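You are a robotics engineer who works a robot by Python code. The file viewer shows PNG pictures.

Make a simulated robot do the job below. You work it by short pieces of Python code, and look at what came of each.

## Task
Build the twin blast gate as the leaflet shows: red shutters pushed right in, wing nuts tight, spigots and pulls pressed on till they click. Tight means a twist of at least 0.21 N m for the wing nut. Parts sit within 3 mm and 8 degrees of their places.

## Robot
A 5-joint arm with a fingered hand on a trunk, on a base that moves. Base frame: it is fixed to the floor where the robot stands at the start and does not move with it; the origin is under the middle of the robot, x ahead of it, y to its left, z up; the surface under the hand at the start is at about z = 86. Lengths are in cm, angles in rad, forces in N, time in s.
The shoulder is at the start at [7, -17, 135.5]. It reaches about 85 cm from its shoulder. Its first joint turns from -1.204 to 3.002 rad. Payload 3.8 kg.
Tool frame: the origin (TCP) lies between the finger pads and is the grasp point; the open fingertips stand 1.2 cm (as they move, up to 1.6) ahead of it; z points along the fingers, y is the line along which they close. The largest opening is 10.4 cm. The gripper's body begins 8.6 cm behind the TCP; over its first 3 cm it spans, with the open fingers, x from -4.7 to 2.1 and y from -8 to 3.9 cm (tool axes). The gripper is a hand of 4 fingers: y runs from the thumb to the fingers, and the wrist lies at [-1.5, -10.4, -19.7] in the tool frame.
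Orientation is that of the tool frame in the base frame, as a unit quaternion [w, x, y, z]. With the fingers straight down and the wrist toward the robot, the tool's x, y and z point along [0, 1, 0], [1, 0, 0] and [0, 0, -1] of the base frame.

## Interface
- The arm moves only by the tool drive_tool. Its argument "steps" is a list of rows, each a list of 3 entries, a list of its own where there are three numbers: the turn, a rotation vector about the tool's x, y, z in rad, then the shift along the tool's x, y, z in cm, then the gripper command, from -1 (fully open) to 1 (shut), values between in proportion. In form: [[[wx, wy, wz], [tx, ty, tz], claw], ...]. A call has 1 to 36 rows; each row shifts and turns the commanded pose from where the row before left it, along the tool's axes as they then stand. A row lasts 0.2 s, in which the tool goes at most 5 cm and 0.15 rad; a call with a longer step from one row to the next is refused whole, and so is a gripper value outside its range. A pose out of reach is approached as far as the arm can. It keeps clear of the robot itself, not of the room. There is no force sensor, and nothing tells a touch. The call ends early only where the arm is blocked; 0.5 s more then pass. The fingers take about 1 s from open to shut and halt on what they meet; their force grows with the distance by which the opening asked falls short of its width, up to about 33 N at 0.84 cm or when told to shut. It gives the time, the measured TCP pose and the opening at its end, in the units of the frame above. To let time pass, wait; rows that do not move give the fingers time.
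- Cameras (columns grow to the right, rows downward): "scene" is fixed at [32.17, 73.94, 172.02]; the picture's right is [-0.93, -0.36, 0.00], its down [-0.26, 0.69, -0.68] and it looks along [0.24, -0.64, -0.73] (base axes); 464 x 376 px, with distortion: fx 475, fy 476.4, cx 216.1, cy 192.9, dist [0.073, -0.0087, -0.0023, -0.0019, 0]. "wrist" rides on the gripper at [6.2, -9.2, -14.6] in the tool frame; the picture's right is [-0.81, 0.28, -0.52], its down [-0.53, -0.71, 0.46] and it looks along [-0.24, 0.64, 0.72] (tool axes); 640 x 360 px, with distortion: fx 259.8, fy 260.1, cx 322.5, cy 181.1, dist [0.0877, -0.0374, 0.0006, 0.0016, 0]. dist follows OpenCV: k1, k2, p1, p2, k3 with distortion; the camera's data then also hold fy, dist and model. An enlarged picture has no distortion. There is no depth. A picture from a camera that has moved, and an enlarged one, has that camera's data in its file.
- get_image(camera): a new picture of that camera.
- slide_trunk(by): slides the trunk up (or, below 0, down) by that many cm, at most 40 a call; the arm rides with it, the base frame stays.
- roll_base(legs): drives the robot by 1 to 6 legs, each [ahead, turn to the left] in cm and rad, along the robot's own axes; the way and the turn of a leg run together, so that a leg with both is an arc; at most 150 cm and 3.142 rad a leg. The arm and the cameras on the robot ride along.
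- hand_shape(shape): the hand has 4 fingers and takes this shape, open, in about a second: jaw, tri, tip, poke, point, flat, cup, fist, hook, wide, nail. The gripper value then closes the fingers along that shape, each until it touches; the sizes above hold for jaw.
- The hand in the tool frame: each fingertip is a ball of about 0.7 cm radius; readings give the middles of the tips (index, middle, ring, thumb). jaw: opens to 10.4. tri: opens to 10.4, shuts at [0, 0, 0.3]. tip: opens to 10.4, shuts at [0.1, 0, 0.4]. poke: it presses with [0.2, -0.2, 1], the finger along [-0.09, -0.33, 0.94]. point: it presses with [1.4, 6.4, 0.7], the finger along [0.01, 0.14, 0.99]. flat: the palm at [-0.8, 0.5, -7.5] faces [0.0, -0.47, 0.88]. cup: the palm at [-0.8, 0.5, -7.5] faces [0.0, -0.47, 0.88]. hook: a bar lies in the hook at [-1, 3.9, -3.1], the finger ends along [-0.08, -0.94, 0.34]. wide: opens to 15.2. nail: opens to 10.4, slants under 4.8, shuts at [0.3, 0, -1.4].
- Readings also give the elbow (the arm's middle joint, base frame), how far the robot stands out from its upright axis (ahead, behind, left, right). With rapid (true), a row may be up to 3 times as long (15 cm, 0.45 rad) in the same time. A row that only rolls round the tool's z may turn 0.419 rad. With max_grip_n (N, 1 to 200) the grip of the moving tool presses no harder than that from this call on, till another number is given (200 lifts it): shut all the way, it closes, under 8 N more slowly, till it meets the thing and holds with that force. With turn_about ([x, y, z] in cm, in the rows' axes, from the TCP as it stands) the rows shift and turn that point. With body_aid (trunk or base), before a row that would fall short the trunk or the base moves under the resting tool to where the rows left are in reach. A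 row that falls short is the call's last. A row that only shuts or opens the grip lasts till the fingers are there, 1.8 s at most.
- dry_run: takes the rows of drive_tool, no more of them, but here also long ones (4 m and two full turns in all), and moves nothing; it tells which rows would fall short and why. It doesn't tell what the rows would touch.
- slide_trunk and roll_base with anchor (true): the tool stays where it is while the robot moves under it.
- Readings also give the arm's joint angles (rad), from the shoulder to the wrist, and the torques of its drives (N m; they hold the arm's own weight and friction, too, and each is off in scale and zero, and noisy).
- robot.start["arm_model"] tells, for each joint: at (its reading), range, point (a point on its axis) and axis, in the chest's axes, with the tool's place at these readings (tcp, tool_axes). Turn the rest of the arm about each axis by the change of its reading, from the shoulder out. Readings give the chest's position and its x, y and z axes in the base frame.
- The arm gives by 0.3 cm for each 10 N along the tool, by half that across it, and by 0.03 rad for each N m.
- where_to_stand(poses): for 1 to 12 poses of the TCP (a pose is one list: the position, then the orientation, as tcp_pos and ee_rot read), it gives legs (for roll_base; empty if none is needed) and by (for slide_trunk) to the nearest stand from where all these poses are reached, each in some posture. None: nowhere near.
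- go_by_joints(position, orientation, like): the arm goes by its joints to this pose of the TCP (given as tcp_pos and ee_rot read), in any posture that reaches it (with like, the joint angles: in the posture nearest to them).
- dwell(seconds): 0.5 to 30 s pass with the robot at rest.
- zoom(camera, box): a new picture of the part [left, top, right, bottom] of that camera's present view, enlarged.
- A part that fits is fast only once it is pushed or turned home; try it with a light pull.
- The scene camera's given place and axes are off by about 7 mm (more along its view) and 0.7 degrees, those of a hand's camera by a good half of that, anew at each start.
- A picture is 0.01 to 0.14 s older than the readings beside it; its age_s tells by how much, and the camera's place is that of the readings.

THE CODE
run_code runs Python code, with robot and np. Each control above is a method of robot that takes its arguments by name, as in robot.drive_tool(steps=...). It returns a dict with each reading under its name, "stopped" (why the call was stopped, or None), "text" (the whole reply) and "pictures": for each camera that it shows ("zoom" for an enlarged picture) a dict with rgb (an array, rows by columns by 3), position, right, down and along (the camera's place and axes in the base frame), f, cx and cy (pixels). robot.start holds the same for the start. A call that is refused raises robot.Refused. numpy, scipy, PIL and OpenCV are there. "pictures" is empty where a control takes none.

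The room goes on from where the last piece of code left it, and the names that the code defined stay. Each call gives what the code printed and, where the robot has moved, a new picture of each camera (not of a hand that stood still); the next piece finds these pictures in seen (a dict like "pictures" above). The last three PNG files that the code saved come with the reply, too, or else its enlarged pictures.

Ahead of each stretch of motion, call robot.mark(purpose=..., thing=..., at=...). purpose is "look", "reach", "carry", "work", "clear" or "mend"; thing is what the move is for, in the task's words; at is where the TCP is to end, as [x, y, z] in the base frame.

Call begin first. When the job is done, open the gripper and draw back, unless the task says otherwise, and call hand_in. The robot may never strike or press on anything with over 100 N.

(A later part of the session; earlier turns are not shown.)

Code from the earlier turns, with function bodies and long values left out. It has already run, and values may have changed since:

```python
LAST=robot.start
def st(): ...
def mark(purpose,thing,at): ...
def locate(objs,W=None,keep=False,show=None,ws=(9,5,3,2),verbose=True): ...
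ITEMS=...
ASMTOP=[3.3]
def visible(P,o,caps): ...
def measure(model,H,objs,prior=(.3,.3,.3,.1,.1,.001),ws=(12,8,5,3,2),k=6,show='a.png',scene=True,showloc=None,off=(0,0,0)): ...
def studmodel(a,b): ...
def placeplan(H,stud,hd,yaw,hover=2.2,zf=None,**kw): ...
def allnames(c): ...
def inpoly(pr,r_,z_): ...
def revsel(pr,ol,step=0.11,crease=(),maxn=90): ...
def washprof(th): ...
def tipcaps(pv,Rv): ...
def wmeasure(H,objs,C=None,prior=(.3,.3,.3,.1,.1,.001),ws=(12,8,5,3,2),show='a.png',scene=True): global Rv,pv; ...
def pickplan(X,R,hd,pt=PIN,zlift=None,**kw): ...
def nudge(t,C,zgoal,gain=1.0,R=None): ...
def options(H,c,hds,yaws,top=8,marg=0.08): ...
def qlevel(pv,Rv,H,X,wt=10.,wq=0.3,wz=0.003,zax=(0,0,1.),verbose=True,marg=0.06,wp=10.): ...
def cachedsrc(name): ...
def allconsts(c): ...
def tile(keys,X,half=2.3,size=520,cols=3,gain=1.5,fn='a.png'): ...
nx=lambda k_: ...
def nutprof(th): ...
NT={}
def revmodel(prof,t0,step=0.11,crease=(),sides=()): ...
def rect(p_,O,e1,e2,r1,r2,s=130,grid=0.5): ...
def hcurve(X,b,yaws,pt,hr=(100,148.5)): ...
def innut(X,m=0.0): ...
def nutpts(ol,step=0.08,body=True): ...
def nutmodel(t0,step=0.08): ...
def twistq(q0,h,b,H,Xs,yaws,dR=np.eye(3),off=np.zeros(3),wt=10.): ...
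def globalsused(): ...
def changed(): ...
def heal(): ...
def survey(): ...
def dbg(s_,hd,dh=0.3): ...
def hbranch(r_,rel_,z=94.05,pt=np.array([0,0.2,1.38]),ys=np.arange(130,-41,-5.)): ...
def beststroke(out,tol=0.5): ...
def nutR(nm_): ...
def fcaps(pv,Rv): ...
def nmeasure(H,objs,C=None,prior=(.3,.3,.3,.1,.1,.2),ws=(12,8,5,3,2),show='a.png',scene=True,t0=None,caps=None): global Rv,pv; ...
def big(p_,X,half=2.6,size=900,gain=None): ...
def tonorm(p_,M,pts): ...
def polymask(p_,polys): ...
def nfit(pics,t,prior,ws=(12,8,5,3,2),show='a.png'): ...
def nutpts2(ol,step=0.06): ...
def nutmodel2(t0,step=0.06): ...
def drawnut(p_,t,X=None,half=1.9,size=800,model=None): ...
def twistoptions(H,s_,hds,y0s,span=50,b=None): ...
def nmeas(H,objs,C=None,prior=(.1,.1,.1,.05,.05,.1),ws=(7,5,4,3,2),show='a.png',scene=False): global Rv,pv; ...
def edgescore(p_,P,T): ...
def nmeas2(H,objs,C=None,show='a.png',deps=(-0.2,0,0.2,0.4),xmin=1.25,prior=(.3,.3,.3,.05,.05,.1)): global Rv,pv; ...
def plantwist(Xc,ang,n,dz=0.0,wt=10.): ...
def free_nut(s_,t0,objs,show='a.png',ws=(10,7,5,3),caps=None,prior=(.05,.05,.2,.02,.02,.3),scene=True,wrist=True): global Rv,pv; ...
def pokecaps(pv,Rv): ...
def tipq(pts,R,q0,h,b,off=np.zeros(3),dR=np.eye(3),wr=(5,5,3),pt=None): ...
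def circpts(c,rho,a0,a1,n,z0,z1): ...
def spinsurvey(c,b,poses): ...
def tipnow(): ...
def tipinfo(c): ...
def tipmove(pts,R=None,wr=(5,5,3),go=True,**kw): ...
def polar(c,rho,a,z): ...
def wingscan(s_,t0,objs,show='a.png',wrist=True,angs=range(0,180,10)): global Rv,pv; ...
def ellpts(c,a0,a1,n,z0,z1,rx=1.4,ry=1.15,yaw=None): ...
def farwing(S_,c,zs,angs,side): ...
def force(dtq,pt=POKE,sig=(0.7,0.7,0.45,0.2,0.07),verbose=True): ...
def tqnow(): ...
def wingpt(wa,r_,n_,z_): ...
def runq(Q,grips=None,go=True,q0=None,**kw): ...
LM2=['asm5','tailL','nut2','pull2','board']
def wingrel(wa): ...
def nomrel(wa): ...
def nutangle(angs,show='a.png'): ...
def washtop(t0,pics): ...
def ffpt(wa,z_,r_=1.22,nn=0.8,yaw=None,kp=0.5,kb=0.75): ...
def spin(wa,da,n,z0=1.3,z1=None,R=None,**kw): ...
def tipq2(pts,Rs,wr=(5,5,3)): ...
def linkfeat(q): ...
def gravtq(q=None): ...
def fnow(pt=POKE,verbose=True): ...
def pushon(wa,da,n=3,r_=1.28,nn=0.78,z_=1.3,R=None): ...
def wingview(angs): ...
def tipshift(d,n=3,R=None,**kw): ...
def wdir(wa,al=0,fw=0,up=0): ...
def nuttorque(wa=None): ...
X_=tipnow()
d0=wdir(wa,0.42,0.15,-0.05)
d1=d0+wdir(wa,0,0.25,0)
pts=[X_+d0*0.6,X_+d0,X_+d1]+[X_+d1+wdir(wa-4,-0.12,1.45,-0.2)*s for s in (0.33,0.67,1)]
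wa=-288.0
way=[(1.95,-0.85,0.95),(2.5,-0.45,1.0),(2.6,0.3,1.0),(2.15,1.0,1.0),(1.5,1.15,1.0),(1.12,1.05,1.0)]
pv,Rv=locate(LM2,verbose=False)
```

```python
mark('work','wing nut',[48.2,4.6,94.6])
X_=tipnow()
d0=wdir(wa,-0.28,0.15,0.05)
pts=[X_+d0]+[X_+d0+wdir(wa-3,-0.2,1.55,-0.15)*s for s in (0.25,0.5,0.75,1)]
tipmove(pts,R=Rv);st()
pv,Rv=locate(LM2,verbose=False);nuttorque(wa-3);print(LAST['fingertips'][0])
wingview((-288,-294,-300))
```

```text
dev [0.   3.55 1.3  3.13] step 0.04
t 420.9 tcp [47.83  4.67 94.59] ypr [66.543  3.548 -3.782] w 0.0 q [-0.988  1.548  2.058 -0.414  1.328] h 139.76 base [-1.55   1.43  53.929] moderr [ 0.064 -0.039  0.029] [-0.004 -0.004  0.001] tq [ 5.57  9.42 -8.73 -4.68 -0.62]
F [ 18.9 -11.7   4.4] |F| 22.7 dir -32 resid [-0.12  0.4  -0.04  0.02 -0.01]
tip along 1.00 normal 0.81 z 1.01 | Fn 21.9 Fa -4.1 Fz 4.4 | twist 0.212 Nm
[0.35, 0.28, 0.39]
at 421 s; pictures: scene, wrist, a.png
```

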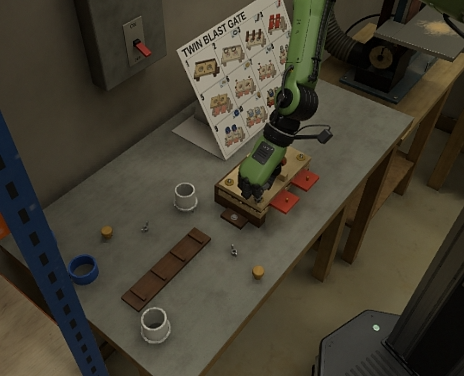

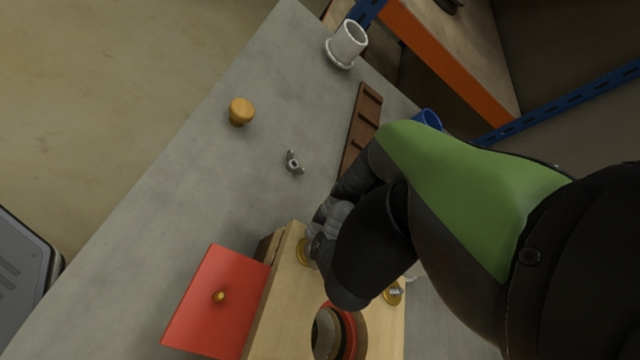

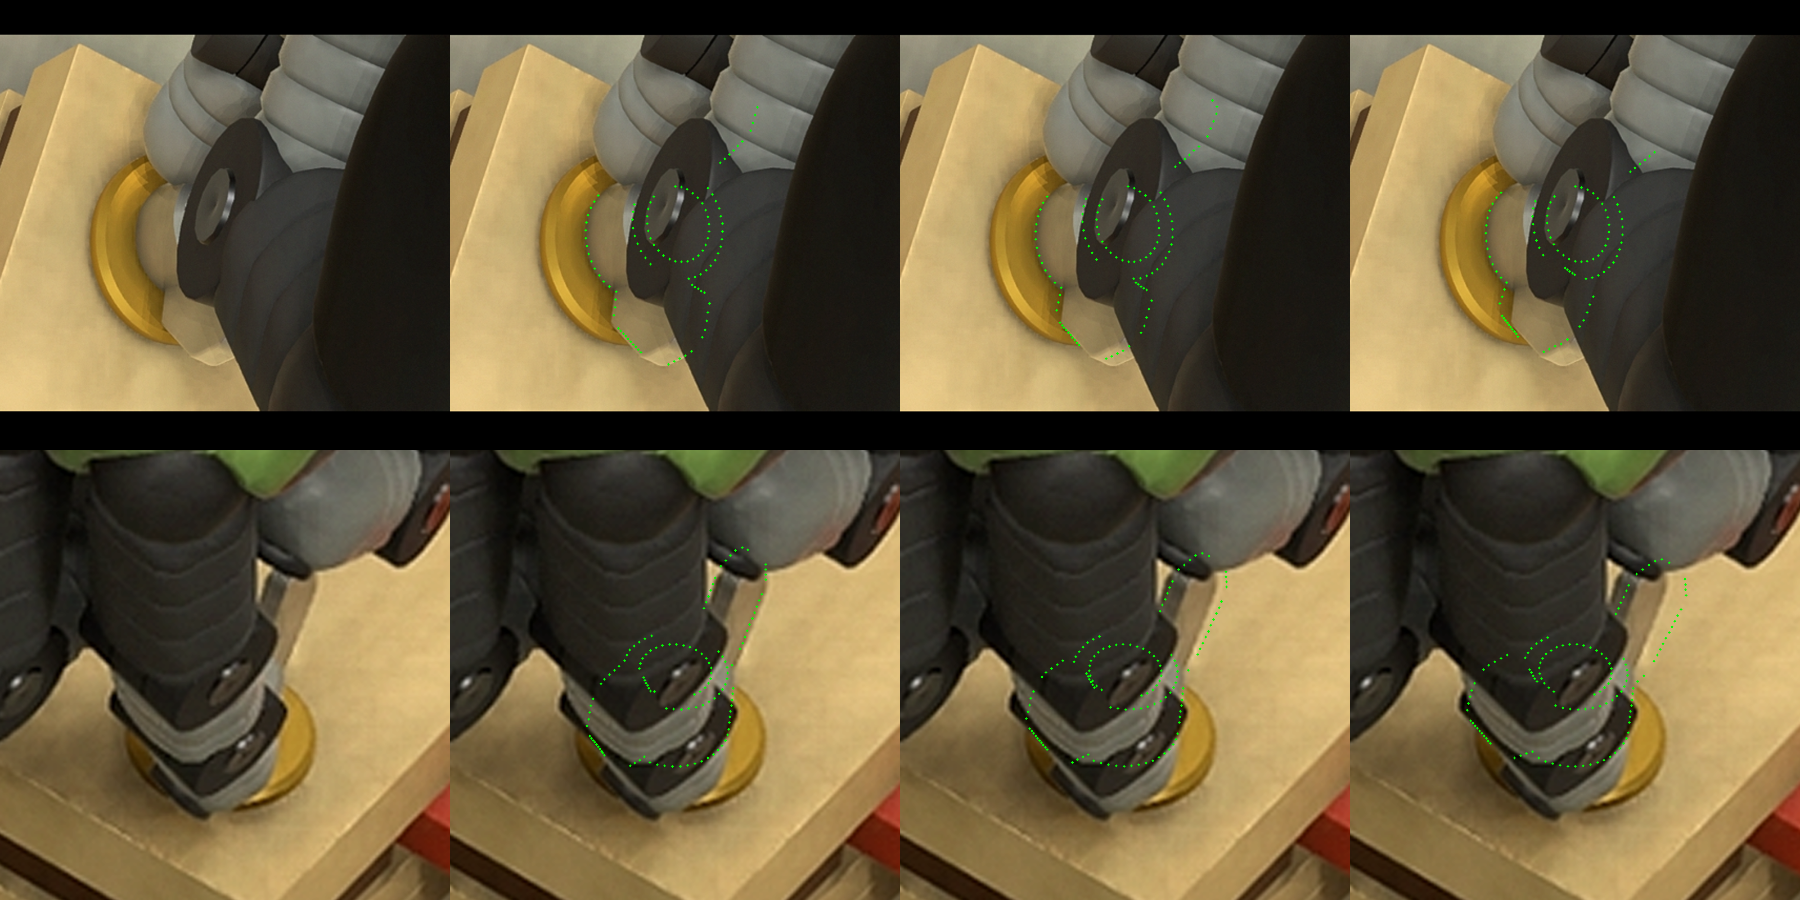

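```python
tipshift(wdir(wa-5,0.0,0.8,-0.08),3)
pv,Rv=locate(LM2,verbose=False);nuttorque(wa-6);print(LAST['fingertips'][0])
wingview((-290,-295,-300))
```

```text
dev [0.   0.79 0.3  0.7 ] step 0.01
t 422.0 tcp [47.81  4.53 94.63] ypr [66.197  4.054 -3.548] w 0.0 q [-0.995  1.566  2.051 -0.407  1.351] h 139.65 base [-1.82   1.59  53.905] moderr [ 0.145 -0.257  0.194] [-0.005 -0.004 -0.001] tq [  6.66  10.27 -14.62  -7.66  -1.18]
F [ 28.6 -23.2  14.5] |F| 39.6 dir -39 resid [-0.03  0.28 -0.04  0.04 -0.05]
tip along 0.85 normal 0.62 z 1.03 | Fn 35.6 Fa -9.5 Fz 14.5 | twist 0.287 Nm
[0.17, 0.16, 0.43]
at 422 s; pictures: scene, wrist, a.png
```

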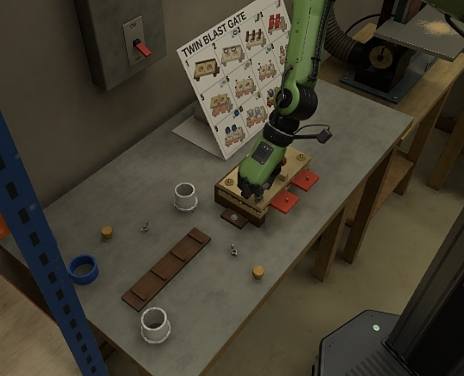

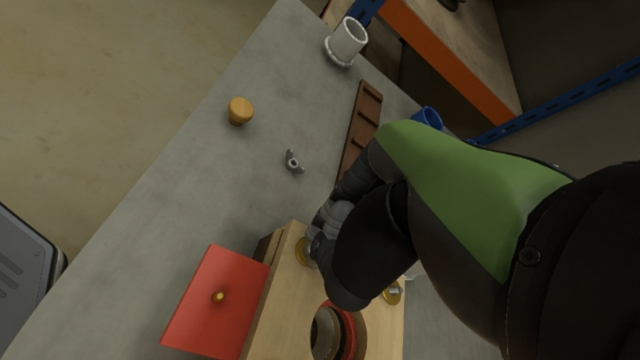

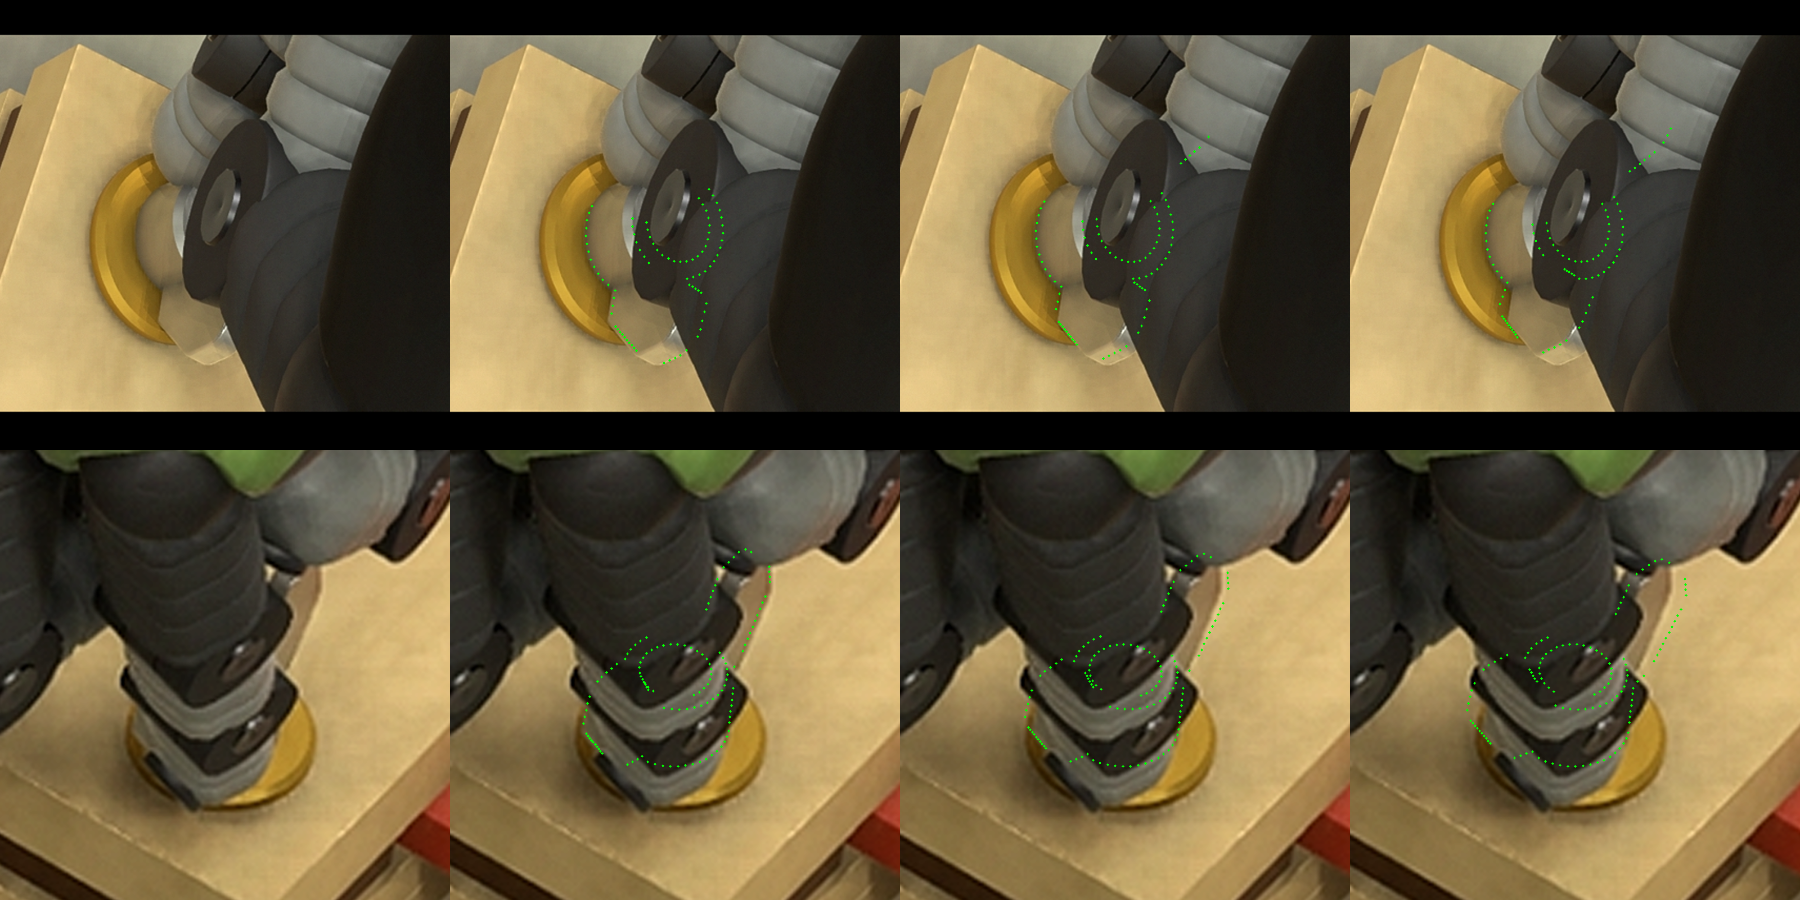

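```python
wa=-292.0
tipshift(wdir(wa-2,0.25,0.45,-0.05),3)
pv,Rv=locate(LM2,verbose=False);nuttorque(wa-4);print(LAST['fingertips'][0])
wingview((-293,-298,-303))
```

```text
dev [0.   0.51 0.15 0.39] step 0.01
t 423.1 tcp [48.16  4.76 94.67] ypr [66.583  3.686 -3.104] w 0.0 q [-0.991  1.571  2.035 -0.38   1.358] h 139.66 base [-1.89   1.73  53.888] moderr [ 0.216 -0.328  0.177] [-0.005 -0.005  0.001] tq [  7.68   9.87 -16.63  -8.43  -1.4 ]
F [ 32.2 -24.8  15. ] |F| 43.3 dir -38 resid [ 0.37 -0.52 -0.    0.08 -0.13]
tip along 0.97 normal 0.53 z 1.20 | Fn 39.8 Fa -8.2 Fz 15.0 | twist 0.375 Nm
[0.19, -0.03, 0.26]
at 423 s; pictures: scene, wrist, a.png
```

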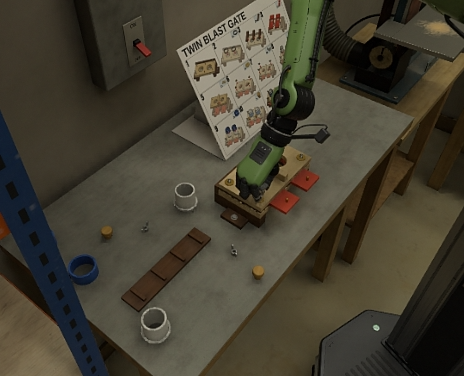

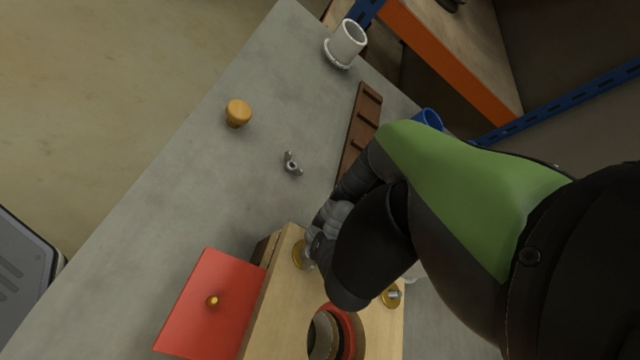

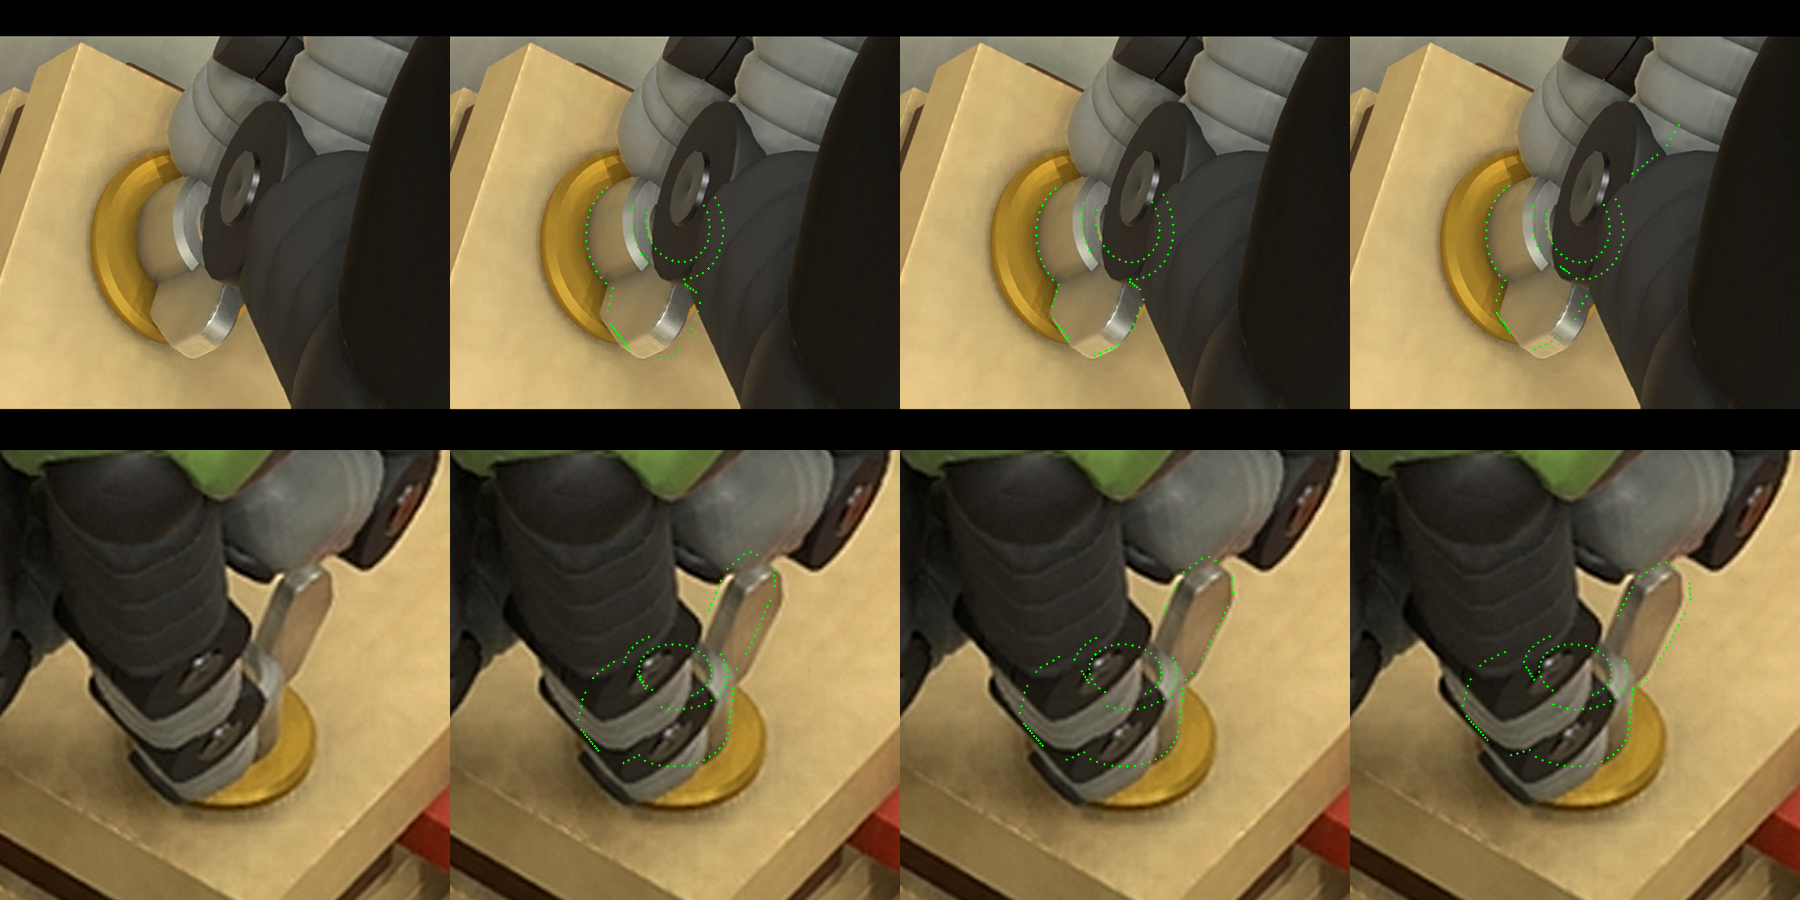

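```python
wa=-298.5
mark('clear','wing nut',[47.4,5.3,98.2])
X_=tipnow();d0=wdir(wa+6,0.1,-2.7,0.3)
tipmove([X_+d0*s for s in (0.3,0.6,0.85,1)]+[X_+d0+np.array([0,0,z_])+wdir(wa,0.2,-0.1,0) for z_ in (0.8,1.8,2.6)],R=Rv);st()
pv,Rv=locate(LM2,verbose=False);nuttorque(wa)
wingview((-298,))
NUTDONE={'FL':-298.5}
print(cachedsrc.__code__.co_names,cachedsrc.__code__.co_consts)
```

```text
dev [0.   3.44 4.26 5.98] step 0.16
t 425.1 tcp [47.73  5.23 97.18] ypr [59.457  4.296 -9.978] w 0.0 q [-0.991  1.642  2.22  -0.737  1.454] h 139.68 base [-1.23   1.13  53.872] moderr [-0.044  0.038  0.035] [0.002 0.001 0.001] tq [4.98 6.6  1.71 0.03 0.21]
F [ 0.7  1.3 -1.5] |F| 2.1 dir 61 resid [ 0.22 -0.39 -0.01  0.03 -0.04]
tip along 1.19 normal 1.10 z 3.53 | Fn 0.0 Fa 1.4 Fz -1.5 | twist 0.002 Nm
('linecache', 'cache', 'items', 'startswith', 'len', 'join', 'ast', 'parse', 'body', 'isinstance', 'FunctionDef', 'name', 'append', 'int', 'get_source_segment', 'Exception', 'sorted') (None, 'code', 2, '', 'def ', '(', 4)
at 425 s; pictures: scene, wrist, a.png
```

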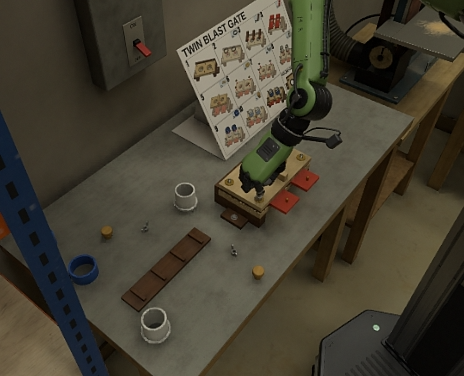

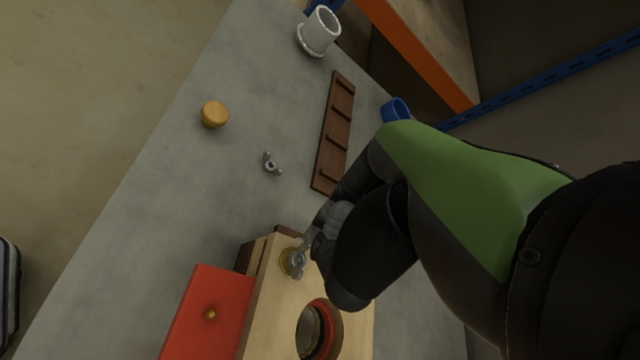

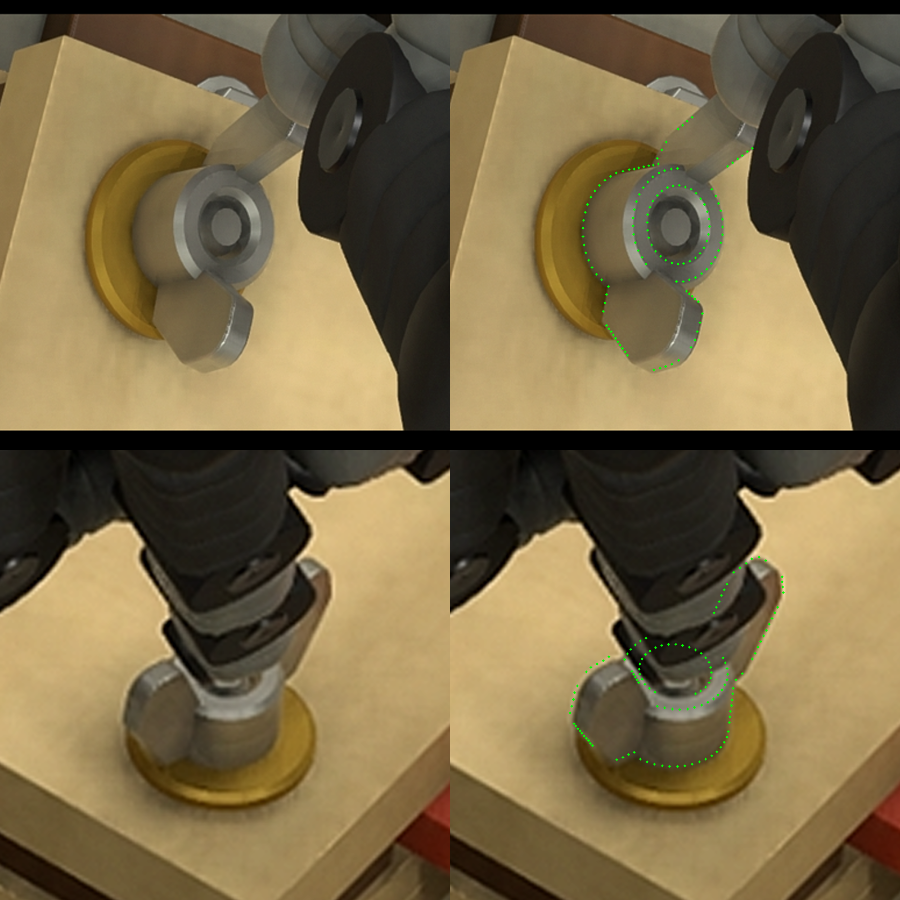

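```python
import linecache
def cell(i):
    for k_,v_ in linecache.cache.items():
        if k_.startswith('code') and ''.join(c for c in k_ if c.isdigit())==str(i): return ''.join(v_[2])
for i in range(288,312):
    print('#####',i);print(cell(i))
```

```text
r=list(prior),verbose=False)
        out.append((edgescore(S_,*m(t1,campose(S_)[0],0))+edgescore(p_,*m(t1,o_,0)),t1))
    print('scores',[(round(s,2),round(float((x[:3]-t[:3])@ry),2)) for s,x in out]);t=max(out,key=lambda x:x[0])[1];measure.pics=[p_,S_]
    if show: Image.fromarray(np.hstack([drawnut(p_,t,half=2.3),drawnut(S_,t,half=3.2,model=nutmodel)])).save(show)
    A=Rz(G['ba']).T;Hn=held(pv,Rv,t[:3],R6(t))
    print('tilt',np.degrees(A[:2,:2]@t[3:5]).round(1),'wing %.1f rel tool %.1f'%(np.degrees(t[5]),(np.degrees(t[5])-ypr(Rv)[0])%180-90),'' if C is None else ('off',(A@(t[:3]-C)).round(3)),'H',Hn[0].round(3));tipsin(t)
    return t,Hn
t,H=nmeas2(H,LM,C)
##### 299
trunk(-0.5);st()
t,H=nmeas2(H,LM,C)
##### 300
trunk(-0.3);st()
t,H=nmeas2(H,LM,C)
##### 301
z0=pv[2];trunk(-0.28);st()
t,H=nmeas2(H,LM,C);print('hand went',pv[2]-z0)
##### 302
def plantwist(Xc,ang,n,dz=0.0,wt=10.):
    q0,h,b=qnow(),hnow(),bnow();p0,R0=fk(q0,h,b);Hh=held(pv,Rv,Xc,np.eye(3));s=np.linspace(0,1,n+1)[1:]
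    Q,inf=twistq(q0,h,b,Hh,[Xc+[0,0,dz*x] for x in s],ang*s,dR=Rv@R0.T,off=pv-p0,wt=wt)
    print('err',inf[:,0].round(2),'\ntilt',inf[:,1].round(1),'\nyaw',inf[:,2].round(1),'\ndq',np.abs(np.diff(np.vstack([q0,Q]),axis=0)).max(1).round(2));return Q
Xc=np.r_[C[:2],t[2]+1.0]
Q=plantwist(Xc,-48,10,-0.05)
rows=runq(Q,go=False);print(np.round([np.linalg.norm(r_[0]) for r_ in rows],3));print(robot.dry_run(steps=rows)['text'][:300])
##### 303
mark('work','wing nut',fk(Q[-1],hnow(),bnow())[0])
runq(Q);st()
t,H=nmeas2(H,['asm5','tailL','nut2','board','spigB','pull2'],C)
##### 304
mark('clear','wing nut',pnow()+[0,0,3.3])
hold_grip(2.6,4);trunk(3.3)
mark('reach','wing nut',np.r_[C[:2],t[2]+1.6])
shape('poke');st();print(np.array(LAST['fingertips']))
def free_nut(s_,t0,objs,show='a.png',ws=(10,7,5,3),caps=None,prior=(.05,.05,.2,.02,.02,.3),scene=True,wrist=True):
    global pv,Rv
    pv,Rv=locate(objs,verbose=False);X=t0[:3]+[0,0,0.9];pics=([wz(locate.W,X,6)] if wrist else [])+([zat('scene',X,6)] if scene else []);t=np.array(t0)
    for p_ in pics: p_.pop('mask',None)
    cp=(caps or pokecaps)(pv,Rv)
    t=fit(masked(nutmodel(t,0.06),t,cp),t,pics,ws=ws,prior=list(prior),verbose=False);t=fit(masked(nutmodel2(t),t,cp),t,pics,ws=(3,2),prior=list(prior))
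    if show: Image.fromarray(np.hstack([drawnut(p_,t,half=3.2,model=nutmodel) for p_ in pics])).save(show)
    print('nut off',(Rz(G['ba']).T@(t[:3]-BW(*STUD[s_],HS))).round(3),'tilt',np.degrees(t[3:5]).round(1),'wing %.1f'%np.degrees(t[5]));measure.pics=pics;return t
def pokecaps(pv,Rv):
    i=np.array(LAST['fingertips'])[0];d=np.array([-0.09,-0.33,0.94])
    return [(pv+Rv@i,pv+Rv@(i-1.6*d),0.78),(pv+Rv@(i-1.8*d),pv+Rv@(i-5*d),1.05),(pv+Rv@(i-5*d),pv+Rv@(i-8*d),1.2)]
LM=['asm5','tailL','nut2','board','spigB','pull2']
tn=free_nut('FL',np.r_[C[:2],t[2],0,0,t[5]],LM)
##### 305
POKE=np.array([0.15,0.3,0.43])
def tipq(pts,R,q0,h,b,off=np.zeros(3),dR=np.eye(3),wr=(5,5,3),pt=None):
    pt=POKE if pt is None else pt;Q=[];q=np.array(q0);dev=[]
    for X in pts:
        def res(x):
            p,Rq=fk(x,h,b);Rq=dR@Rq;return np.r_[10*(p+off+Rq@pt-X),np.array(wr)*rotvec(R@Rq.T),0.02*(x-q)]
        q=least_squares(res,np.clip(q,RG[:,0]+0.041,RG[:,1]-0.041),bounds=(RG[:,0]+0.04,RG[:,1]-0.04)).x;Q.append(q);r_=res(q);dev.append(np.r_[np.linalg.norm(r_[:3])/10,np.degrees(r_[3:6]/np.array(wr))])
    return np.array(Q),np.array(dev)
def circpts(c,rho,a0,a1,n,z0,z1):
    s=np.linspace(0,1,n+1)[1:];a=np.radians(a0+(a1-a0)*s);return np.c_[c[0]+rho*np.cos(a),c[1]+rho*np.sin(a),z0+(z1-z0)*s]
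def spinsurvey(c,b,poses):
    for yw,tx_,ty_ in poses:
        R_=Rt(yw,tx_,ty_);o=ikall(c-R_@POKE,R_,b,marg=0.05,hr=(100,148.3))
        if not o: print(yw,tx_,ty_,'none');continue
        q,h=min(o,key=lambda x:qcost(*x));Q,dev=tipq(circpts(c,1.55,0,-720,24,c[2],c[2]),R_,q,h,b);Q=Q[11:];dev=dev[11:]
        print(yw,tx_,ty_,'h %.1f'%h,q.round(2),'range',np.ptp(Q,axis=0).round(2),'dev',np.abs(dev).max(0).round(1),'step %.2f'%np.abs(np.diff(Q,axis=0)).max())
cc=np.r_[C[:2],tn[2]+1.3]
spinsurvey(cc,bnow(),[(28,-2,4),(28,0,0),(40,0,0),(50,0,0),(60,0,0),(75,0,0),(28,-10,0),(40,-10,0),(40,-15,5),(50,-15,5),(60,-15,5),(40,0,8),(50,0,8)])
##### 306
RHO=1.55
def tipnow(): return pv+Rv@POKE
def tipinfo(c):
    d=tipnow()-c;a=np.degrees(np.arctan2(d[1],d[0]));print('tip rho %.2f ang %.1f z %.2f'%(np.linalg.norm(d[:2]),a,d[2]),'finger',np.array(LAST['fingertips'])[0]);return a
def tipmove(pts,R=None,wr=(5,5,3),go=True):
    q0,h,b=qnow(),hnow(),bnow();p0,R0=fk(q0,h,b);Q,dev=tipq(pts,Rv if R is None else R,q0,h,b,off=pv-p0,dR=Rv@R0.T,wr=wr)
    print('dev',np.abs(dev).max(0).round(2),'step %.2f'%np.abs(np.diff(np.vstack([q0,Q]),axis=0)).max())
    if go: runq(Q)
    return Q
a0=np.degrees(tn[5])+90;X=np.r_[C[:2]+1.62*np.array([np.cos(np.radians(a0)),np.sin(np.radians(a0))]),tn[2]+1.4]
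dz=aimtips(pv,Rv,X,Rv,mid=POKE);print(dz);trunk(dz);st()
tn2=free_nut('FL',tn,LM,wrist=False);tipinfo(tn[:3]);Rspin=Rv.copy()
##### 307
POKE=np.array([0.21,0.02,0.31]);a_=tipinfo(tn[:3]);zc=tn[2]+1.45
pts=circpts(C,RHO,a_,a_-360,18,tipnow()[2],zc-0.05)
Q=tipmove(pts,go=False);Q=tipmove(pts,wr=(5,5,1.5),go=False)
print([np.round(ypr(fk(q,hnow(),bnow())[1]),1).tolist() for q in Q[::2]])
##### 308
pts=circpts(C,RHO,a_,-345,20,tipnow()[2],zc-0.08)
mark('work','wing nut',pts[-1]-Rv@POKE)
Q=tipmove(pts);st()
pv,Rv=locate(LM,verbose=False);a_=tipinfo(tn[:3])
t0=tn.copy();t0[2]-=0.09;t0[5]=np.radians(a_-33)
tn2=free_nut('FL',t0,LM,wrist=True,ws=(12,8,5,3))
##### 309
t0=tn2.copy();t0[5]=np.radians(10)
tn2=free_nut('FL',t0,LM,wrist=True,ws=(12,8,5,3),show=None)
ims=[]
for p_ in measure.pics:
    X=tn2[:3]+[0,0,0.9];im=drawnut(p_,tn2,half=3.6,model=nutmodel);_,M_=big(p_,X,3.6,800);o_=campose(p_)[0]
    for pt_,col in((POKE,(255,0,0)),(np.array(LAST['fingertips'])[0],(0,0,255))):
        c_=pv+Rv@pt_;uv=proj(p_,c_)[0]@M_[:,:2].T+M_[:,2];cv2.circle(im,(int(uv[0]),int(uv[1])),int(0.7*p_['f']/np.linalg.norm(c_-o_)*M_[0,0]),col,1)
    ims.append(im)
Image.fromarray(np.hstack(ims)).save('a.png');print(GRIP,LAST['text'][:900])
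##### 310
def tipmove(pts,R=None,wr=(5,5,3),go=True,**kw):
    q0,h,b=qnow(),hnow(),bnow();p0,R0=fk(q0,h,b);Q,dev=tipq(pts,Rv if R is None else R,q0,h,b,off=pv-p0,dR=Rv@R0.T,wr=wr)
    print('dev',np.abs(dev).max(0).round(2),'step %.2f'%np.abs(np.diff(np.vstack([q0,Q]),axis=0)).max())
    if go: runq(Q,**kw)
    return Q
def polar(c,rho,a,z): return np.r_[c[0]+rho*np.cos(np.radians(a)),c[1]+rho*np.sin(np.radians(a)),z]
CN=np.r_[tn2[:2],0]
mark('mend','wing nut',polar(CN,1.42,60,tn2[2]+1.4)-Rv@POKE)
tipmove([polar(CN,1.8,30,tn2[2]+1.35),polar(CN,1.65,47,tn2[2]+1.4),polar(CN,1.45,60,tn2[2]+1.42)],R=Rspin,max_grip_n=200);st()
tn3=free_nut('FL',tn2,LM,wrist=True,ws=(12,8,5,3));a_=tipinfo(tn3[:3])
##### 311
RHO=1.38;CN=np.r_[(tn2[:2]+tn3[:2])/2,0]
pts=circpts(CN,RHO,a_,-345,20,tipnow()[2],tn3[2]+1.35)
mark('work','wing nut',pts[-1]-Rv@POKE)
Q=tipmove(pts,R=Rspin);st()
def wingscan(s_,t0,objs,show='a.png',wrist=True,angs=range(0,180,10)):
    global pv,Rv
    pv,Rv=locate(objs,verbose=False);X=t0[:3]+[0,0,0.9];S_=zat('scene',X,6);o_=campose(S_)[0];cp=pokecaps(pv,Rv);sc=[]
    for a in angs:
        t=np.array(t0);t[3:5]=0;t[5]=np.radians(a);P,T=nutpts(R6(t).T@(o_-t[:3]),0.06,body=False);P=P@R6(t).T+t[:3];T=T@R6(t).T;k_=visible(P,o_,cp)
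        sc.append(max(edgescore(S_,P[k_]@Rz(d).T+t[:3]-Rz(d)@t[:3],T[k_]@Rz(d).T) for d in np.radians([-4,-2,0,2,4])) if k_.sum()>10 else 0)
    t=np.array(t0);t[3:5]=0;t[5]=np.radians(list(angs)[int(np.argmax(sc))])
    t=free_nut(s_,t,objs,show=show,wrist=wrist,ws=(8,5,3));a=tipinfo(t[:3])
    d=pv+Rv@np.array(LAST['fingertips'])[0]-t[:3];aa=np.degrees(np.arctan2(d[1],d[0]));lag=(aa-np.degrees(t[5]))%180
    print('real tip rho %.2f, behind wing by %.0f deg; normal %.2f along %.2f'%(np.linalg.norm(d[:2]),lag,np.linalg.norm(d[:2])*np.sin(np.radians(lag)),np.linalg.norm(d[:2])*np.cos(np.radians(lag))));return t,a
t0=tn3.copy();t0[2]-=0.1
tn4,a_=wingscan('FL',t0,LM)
at 425 s; pictures: none, as the robot has not moved
```

```python
for n in ['pickplan','placeplan','nudge','aimtips','sweep','table','options','qlevel','twistoptions','twistq','shape','hold_grip','shut','trunk','roll','moveto','jline','showq']:
    s_=cachedsrc(n);print(s_[-1][1] if s_ else ('--',n))
```

```text
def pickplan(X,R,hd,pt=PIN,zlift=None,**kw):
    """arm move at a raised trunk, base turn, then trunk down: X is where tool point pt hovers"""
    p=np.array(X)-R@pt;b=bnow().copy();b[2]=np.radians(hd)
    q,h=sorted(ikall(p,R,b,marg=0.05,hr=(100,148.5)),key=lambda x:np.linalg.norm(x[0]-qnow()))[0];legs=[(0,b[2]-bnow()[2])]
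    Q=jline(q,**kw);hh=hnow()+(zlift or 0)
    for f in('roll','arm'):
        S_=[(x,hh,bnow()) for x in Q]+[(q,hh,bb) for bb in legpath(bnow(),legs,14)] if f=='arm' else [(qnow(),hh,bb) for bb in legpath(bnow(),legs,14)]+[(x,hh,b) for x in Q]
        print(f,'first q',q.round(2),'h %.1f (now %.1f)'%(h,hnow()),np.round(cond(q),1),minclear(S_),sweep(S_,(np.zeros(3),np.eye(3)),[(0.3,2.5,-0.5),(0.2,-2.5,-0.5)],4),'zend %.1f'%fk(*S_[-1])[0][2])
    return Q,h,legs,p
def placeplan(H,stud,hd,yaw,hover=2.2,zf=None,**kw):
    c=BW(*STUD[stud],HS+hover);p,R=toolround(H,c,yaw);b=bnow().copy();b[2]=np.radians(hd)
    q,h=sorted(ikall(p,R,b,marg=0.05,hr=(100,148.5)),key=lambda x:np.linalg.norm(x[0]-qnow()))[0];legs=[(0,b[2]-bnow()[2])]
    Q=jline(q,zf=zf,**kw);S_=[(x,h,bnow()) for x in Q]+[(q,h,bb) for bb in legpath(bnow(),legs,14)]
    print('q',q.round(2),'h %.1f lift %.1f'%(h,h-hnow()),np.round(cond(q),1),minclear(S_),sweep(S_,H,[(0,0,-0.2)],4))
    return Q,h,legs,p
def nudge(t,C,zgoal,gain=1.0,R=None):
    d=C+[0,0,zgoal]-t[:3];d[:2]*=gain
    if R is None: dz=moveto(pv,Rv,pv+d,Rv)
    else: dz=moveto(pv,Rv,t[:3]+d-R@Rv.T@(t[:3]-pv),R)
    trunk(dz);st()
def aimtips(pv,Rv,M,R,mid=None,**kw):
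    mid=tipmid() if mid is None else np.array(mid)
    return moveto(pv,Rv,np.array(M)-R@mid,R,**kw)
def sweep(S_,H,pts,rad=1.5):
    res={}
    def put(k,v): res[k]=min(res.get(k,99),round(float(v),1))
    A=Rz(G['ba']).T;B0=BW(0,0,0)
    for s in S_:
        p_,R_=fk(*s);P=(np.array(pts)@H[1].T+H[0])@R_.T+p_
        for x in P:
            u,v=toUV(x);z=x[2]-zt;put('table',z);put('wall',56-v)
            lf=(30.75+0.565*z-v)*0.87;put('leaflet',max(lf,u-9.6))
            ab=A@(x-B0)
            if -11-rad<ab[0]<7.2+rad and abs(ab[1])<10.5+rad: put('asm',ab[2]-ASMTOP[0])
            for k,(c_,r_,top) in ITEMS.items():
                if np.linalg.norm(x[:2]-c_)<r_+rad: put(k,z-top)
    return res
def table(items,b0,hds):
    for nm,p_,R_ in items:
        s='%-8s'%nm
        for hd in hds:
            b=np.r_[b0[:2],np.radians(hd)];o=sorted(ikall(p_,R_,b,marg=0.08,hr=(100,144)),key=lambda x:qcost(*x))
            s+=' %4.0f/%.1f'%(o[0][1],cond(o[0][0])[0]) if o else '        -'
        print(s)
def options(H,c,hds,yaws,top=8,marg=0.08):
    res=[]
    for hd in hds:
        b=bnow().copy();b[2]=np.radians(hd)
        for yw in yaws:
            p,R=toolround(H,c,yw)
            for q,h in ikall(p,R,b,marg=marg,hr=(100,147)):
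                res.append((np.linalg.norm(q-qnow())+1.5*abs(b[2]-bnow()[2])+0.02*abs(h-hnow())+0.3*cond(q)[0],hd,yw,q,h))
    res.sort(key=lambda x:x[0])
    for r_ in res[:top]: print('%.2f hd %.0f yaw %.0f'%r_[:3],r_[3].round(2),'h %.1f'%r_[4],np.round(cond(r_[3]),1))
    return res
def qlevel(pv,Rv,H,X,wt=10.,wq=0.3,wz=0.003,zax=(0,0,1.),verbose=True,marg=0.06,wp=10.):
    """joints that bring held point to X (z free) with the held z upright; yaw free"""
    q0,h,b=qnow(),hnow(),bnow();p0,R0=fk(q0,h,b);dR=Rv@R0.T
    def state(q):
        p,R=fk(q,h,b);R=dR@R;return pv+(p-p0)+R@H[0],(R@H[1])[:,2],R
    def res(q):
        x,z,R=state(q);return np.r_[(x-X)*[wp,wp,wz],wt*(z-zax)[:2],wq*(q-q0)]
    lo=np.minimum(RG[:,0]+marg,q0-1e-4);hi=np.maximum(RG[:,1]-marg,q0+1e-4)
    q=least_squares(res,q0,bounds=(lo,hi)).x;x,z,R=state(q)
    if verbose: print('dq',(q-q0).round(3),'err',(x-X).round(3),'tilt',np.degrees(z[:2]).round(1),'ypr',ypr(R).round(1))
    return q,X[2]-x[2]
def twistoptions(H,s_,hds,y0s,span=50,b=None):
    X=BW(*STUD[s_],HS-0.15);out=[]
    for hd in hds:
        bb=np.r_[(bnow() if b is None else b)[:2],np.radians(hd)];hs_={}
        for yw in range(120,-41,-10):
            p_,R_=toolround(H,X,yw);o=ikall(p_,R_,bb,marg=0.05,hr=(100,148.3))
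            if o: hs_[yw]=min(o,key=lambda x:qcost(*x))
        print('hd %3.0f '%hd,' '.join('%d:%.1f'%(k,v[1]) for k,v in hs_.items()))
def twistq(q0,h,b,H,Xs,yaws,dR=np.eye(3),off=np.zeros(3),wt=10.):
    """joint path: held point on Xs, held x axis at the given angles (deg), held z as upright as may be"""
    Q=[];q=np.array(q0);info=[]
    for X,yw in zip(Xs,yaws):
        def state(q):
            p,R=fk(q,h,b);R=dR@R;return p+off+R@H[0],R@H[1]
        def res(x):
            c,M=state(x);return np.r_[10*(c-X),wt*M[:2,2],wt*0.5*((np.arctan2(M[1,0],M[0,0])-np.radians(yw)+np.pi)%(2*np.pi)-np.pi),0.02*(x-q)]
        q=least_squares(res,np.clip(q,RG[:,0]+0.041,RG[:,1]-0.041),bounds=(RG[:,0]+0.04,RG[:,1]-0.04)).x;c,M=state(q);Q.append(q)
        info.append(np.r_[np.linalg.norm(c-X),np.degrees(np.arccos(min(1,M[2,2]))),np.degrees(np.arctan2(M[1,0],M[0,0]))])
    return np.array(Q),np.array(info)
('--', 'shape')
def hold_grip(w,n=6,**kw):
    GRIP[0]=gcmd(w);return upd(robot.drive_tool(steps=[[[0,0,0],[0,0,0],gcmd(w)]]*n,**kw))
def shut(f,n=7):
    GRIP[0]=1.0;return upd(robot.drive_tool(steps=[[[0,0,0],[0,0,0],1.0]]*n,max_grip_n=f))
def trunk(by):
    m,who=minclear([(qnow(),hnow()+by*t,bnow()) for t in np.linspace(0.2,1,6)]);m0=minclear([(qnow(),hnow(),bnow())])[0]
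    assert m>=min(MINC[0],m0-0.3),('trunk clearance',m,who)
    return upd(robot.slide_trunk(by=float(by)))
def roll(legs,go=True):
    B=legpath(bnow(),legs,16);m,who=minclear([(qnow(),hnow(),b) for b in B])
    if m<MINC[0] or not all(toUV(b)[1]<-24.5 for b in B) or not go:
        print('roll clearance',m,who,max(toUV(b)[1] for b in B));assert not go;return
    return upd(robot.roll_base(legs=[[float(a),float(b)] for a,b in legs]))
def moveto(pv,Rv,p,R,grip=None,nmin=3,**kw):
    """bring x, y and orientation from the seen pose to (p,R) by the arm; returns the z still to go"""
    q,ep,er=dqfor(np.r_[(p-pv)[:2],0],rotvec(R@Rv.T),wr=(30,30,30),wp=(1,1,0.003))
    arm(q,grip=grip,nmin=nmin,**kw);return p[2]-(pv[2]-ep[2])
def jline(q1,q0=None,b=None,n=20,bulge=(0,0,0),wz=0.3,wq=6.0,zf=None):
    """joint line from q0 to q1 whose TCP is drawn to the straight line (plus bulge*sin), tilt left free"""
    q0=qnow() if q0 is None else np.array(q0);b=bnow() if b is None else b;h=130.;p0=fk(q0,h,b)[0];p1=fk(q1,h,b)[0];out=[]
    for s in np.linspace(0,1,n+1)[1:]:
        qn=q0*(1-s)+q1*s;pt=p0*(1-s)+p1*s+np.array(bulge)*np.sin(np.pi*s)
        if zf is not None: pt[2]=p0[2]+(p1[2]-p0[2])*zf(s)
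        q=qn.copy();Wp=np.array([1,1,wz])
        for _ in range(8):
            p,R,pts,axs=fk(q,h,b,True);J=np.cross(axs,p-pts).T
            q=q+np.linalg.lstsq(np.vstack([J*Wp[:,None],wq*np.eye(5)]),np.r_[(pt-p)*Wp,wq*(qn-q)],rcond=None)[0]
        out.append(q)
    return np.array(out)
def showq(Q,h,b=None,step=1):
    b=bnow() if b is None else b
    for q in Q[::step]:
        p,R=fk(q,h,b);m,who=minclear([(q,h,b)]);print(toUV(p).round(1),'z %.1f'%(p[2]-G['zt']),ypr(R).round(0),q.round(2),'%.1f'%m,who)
at 425 s; pictures: none, as the robot has not moved
```

```python
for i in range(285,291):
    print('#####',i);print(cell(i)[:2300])
print(cachedsrc('nutR')[-1][1]);print(ITEMS,ASMTOP,{k:(v[:3].round(2),np.degrees(v[5]).round(1)) for k,v in NT.items()})
```

```text
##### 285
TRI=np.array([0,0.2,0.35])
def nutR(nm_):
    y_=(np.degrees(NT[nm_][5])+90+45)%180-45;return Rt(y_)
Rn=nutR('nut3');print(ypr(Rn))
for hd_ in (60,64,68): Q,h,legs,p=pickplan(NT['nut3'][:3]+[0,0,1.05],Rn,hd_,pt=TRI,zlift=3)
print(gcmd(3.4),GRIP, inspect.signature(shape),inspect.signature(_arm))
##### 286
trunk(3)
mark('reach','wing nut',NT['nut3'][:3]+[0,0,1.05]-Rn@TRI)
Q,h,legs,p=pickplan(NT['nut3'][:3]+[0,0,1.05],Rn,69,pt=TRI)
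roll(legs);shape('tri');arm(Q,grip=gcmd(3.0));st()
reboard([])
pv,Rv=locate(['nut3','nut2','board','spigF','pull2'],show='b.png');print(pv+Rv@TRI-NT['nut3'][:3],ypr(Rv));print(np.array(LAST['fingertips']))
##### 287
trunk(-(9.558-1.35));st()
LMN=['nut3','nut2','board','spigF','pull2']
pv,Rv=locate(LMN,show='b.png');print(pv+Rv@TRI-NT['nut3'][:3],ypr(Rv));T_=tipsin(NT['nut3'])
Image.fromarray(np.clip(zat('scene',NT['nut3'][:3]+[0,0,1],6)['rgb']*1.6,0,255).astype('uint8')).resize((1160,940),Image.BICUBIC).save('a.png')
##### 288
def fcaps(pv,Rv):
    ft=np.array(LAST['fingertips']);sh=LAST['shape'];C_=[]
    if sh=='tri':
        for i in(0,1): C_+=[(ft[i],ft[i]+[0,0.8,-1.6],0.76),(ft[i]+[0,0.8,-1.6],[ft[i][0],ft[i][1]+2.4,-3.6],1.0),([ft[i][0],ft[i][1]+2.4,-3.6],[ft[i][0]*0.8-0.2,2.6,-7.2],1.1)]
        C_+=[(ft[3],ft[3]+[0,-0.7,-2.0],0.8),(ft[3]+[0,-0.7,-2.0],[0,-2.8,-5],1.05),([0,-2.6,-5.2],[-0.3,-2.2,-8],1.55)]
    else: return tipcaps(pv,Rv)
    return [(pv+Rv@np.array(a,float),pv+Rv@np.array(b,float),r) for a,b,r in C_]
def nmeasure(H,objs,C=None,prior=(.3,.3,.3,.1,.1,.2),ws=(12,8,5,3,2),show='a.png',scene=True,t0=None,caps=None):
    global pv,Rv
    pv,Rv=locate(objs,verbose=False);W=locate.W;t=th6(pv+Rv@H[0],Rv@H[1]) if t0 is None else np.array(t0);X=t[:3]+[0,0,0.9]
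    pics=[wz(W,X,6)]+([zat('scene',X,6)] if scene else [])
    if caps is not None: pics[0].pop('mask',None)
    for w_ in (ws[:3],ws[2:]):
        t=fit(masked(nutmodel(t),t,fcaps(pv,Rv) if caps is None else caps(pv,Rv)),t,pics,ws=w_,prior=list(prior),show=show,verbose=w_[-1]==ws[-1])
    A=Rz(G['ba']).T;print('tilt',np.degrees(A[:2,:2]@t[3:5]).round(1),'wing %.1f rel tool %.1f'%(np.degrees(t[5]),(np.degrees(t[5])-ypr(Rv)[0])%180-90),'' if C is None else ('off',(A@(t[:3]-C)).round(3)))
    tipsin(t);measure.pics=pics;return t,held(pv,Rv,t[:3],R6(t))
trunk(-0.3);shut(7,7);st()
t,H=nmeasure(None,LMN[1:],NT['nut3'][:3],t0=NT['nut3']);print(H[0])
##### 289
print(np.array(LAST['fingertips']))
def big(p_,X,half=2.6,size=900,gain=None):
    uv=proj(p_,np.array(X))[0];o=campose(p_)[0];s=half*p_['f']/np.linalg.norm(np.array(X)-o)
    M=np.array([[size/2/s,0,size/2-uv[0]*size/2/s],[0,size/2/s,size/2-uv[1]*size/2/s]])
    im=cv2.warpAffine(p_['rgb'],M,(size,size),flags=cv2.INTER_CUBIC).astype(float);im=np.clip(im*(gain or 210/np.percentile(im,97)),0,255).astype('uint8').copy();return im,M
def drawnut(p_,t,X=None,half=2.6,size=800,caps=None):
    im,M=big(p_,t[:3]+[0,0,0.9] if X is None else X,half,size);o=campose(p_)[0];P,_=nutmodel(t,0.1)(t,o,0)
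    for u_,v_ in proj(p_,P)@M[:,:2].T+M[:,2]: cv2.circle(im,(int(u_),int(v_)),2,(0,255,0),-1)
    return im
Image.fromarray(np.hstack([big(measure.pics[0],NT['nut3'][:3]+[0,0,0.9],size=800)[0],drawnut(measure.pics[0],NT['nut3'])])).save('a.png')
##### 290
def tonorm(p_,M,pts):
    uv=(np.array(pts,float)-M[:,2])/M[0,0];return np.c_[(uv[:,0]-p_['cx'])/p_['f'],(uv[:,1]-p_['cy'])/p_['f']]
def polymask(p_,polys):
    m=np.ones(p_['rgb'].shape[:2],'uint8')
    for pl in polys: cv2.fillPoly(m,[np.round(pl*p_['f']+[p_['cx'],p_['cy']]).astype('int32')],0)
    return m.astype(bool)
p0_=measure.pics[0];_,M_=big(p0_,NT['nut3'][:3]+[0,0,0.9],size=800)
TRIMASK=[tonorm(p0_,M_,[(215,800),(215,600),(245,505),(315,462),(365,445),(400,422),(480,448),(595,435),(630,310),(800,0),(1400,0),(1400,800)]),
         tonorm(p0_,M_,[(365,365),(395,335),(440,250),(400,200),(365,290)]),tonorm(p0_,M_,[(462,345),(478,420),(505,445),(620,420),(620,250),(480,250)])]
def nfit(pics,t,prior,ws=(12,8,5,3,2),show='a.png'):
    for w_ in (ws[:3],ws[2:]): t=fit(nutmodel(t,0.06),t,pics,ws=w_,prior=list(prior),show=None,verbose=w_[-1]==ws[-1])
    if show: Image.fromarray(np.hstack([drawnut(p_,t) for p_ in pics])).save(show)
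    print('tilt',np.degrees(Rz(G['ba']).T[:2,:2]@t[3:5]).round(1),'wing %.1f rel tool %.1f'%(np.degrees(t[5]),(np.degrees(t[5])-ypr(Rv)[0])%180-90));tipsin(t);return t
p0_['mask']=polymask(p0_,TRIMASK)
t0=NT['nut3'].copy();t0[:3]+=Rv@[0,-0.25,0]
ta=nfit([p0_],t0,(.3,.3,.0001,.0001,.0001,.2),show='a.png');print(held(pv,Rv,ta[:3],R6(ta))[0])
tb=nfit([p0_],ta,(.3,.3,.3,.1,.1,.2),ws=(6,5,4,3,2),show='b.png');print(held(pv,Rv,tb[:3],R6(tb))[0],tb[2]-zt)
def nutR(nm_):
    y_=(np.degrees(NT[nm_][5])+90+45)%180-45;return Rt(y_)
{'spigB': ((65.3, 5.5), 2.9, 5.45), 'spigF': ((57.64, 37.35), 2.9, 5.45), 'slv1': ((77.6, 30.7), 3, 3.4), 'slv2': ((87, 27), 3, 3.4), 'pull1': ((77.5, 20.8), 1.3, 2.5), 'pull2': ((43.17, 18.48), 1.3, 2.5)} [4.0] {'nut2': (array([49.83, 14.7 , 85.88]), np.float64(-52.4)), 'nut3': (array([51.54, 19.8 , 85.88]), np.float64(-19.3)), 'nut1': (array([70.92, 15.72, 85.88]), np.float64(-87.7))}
at 425 s; pictures: none, as the robot has not moved
```

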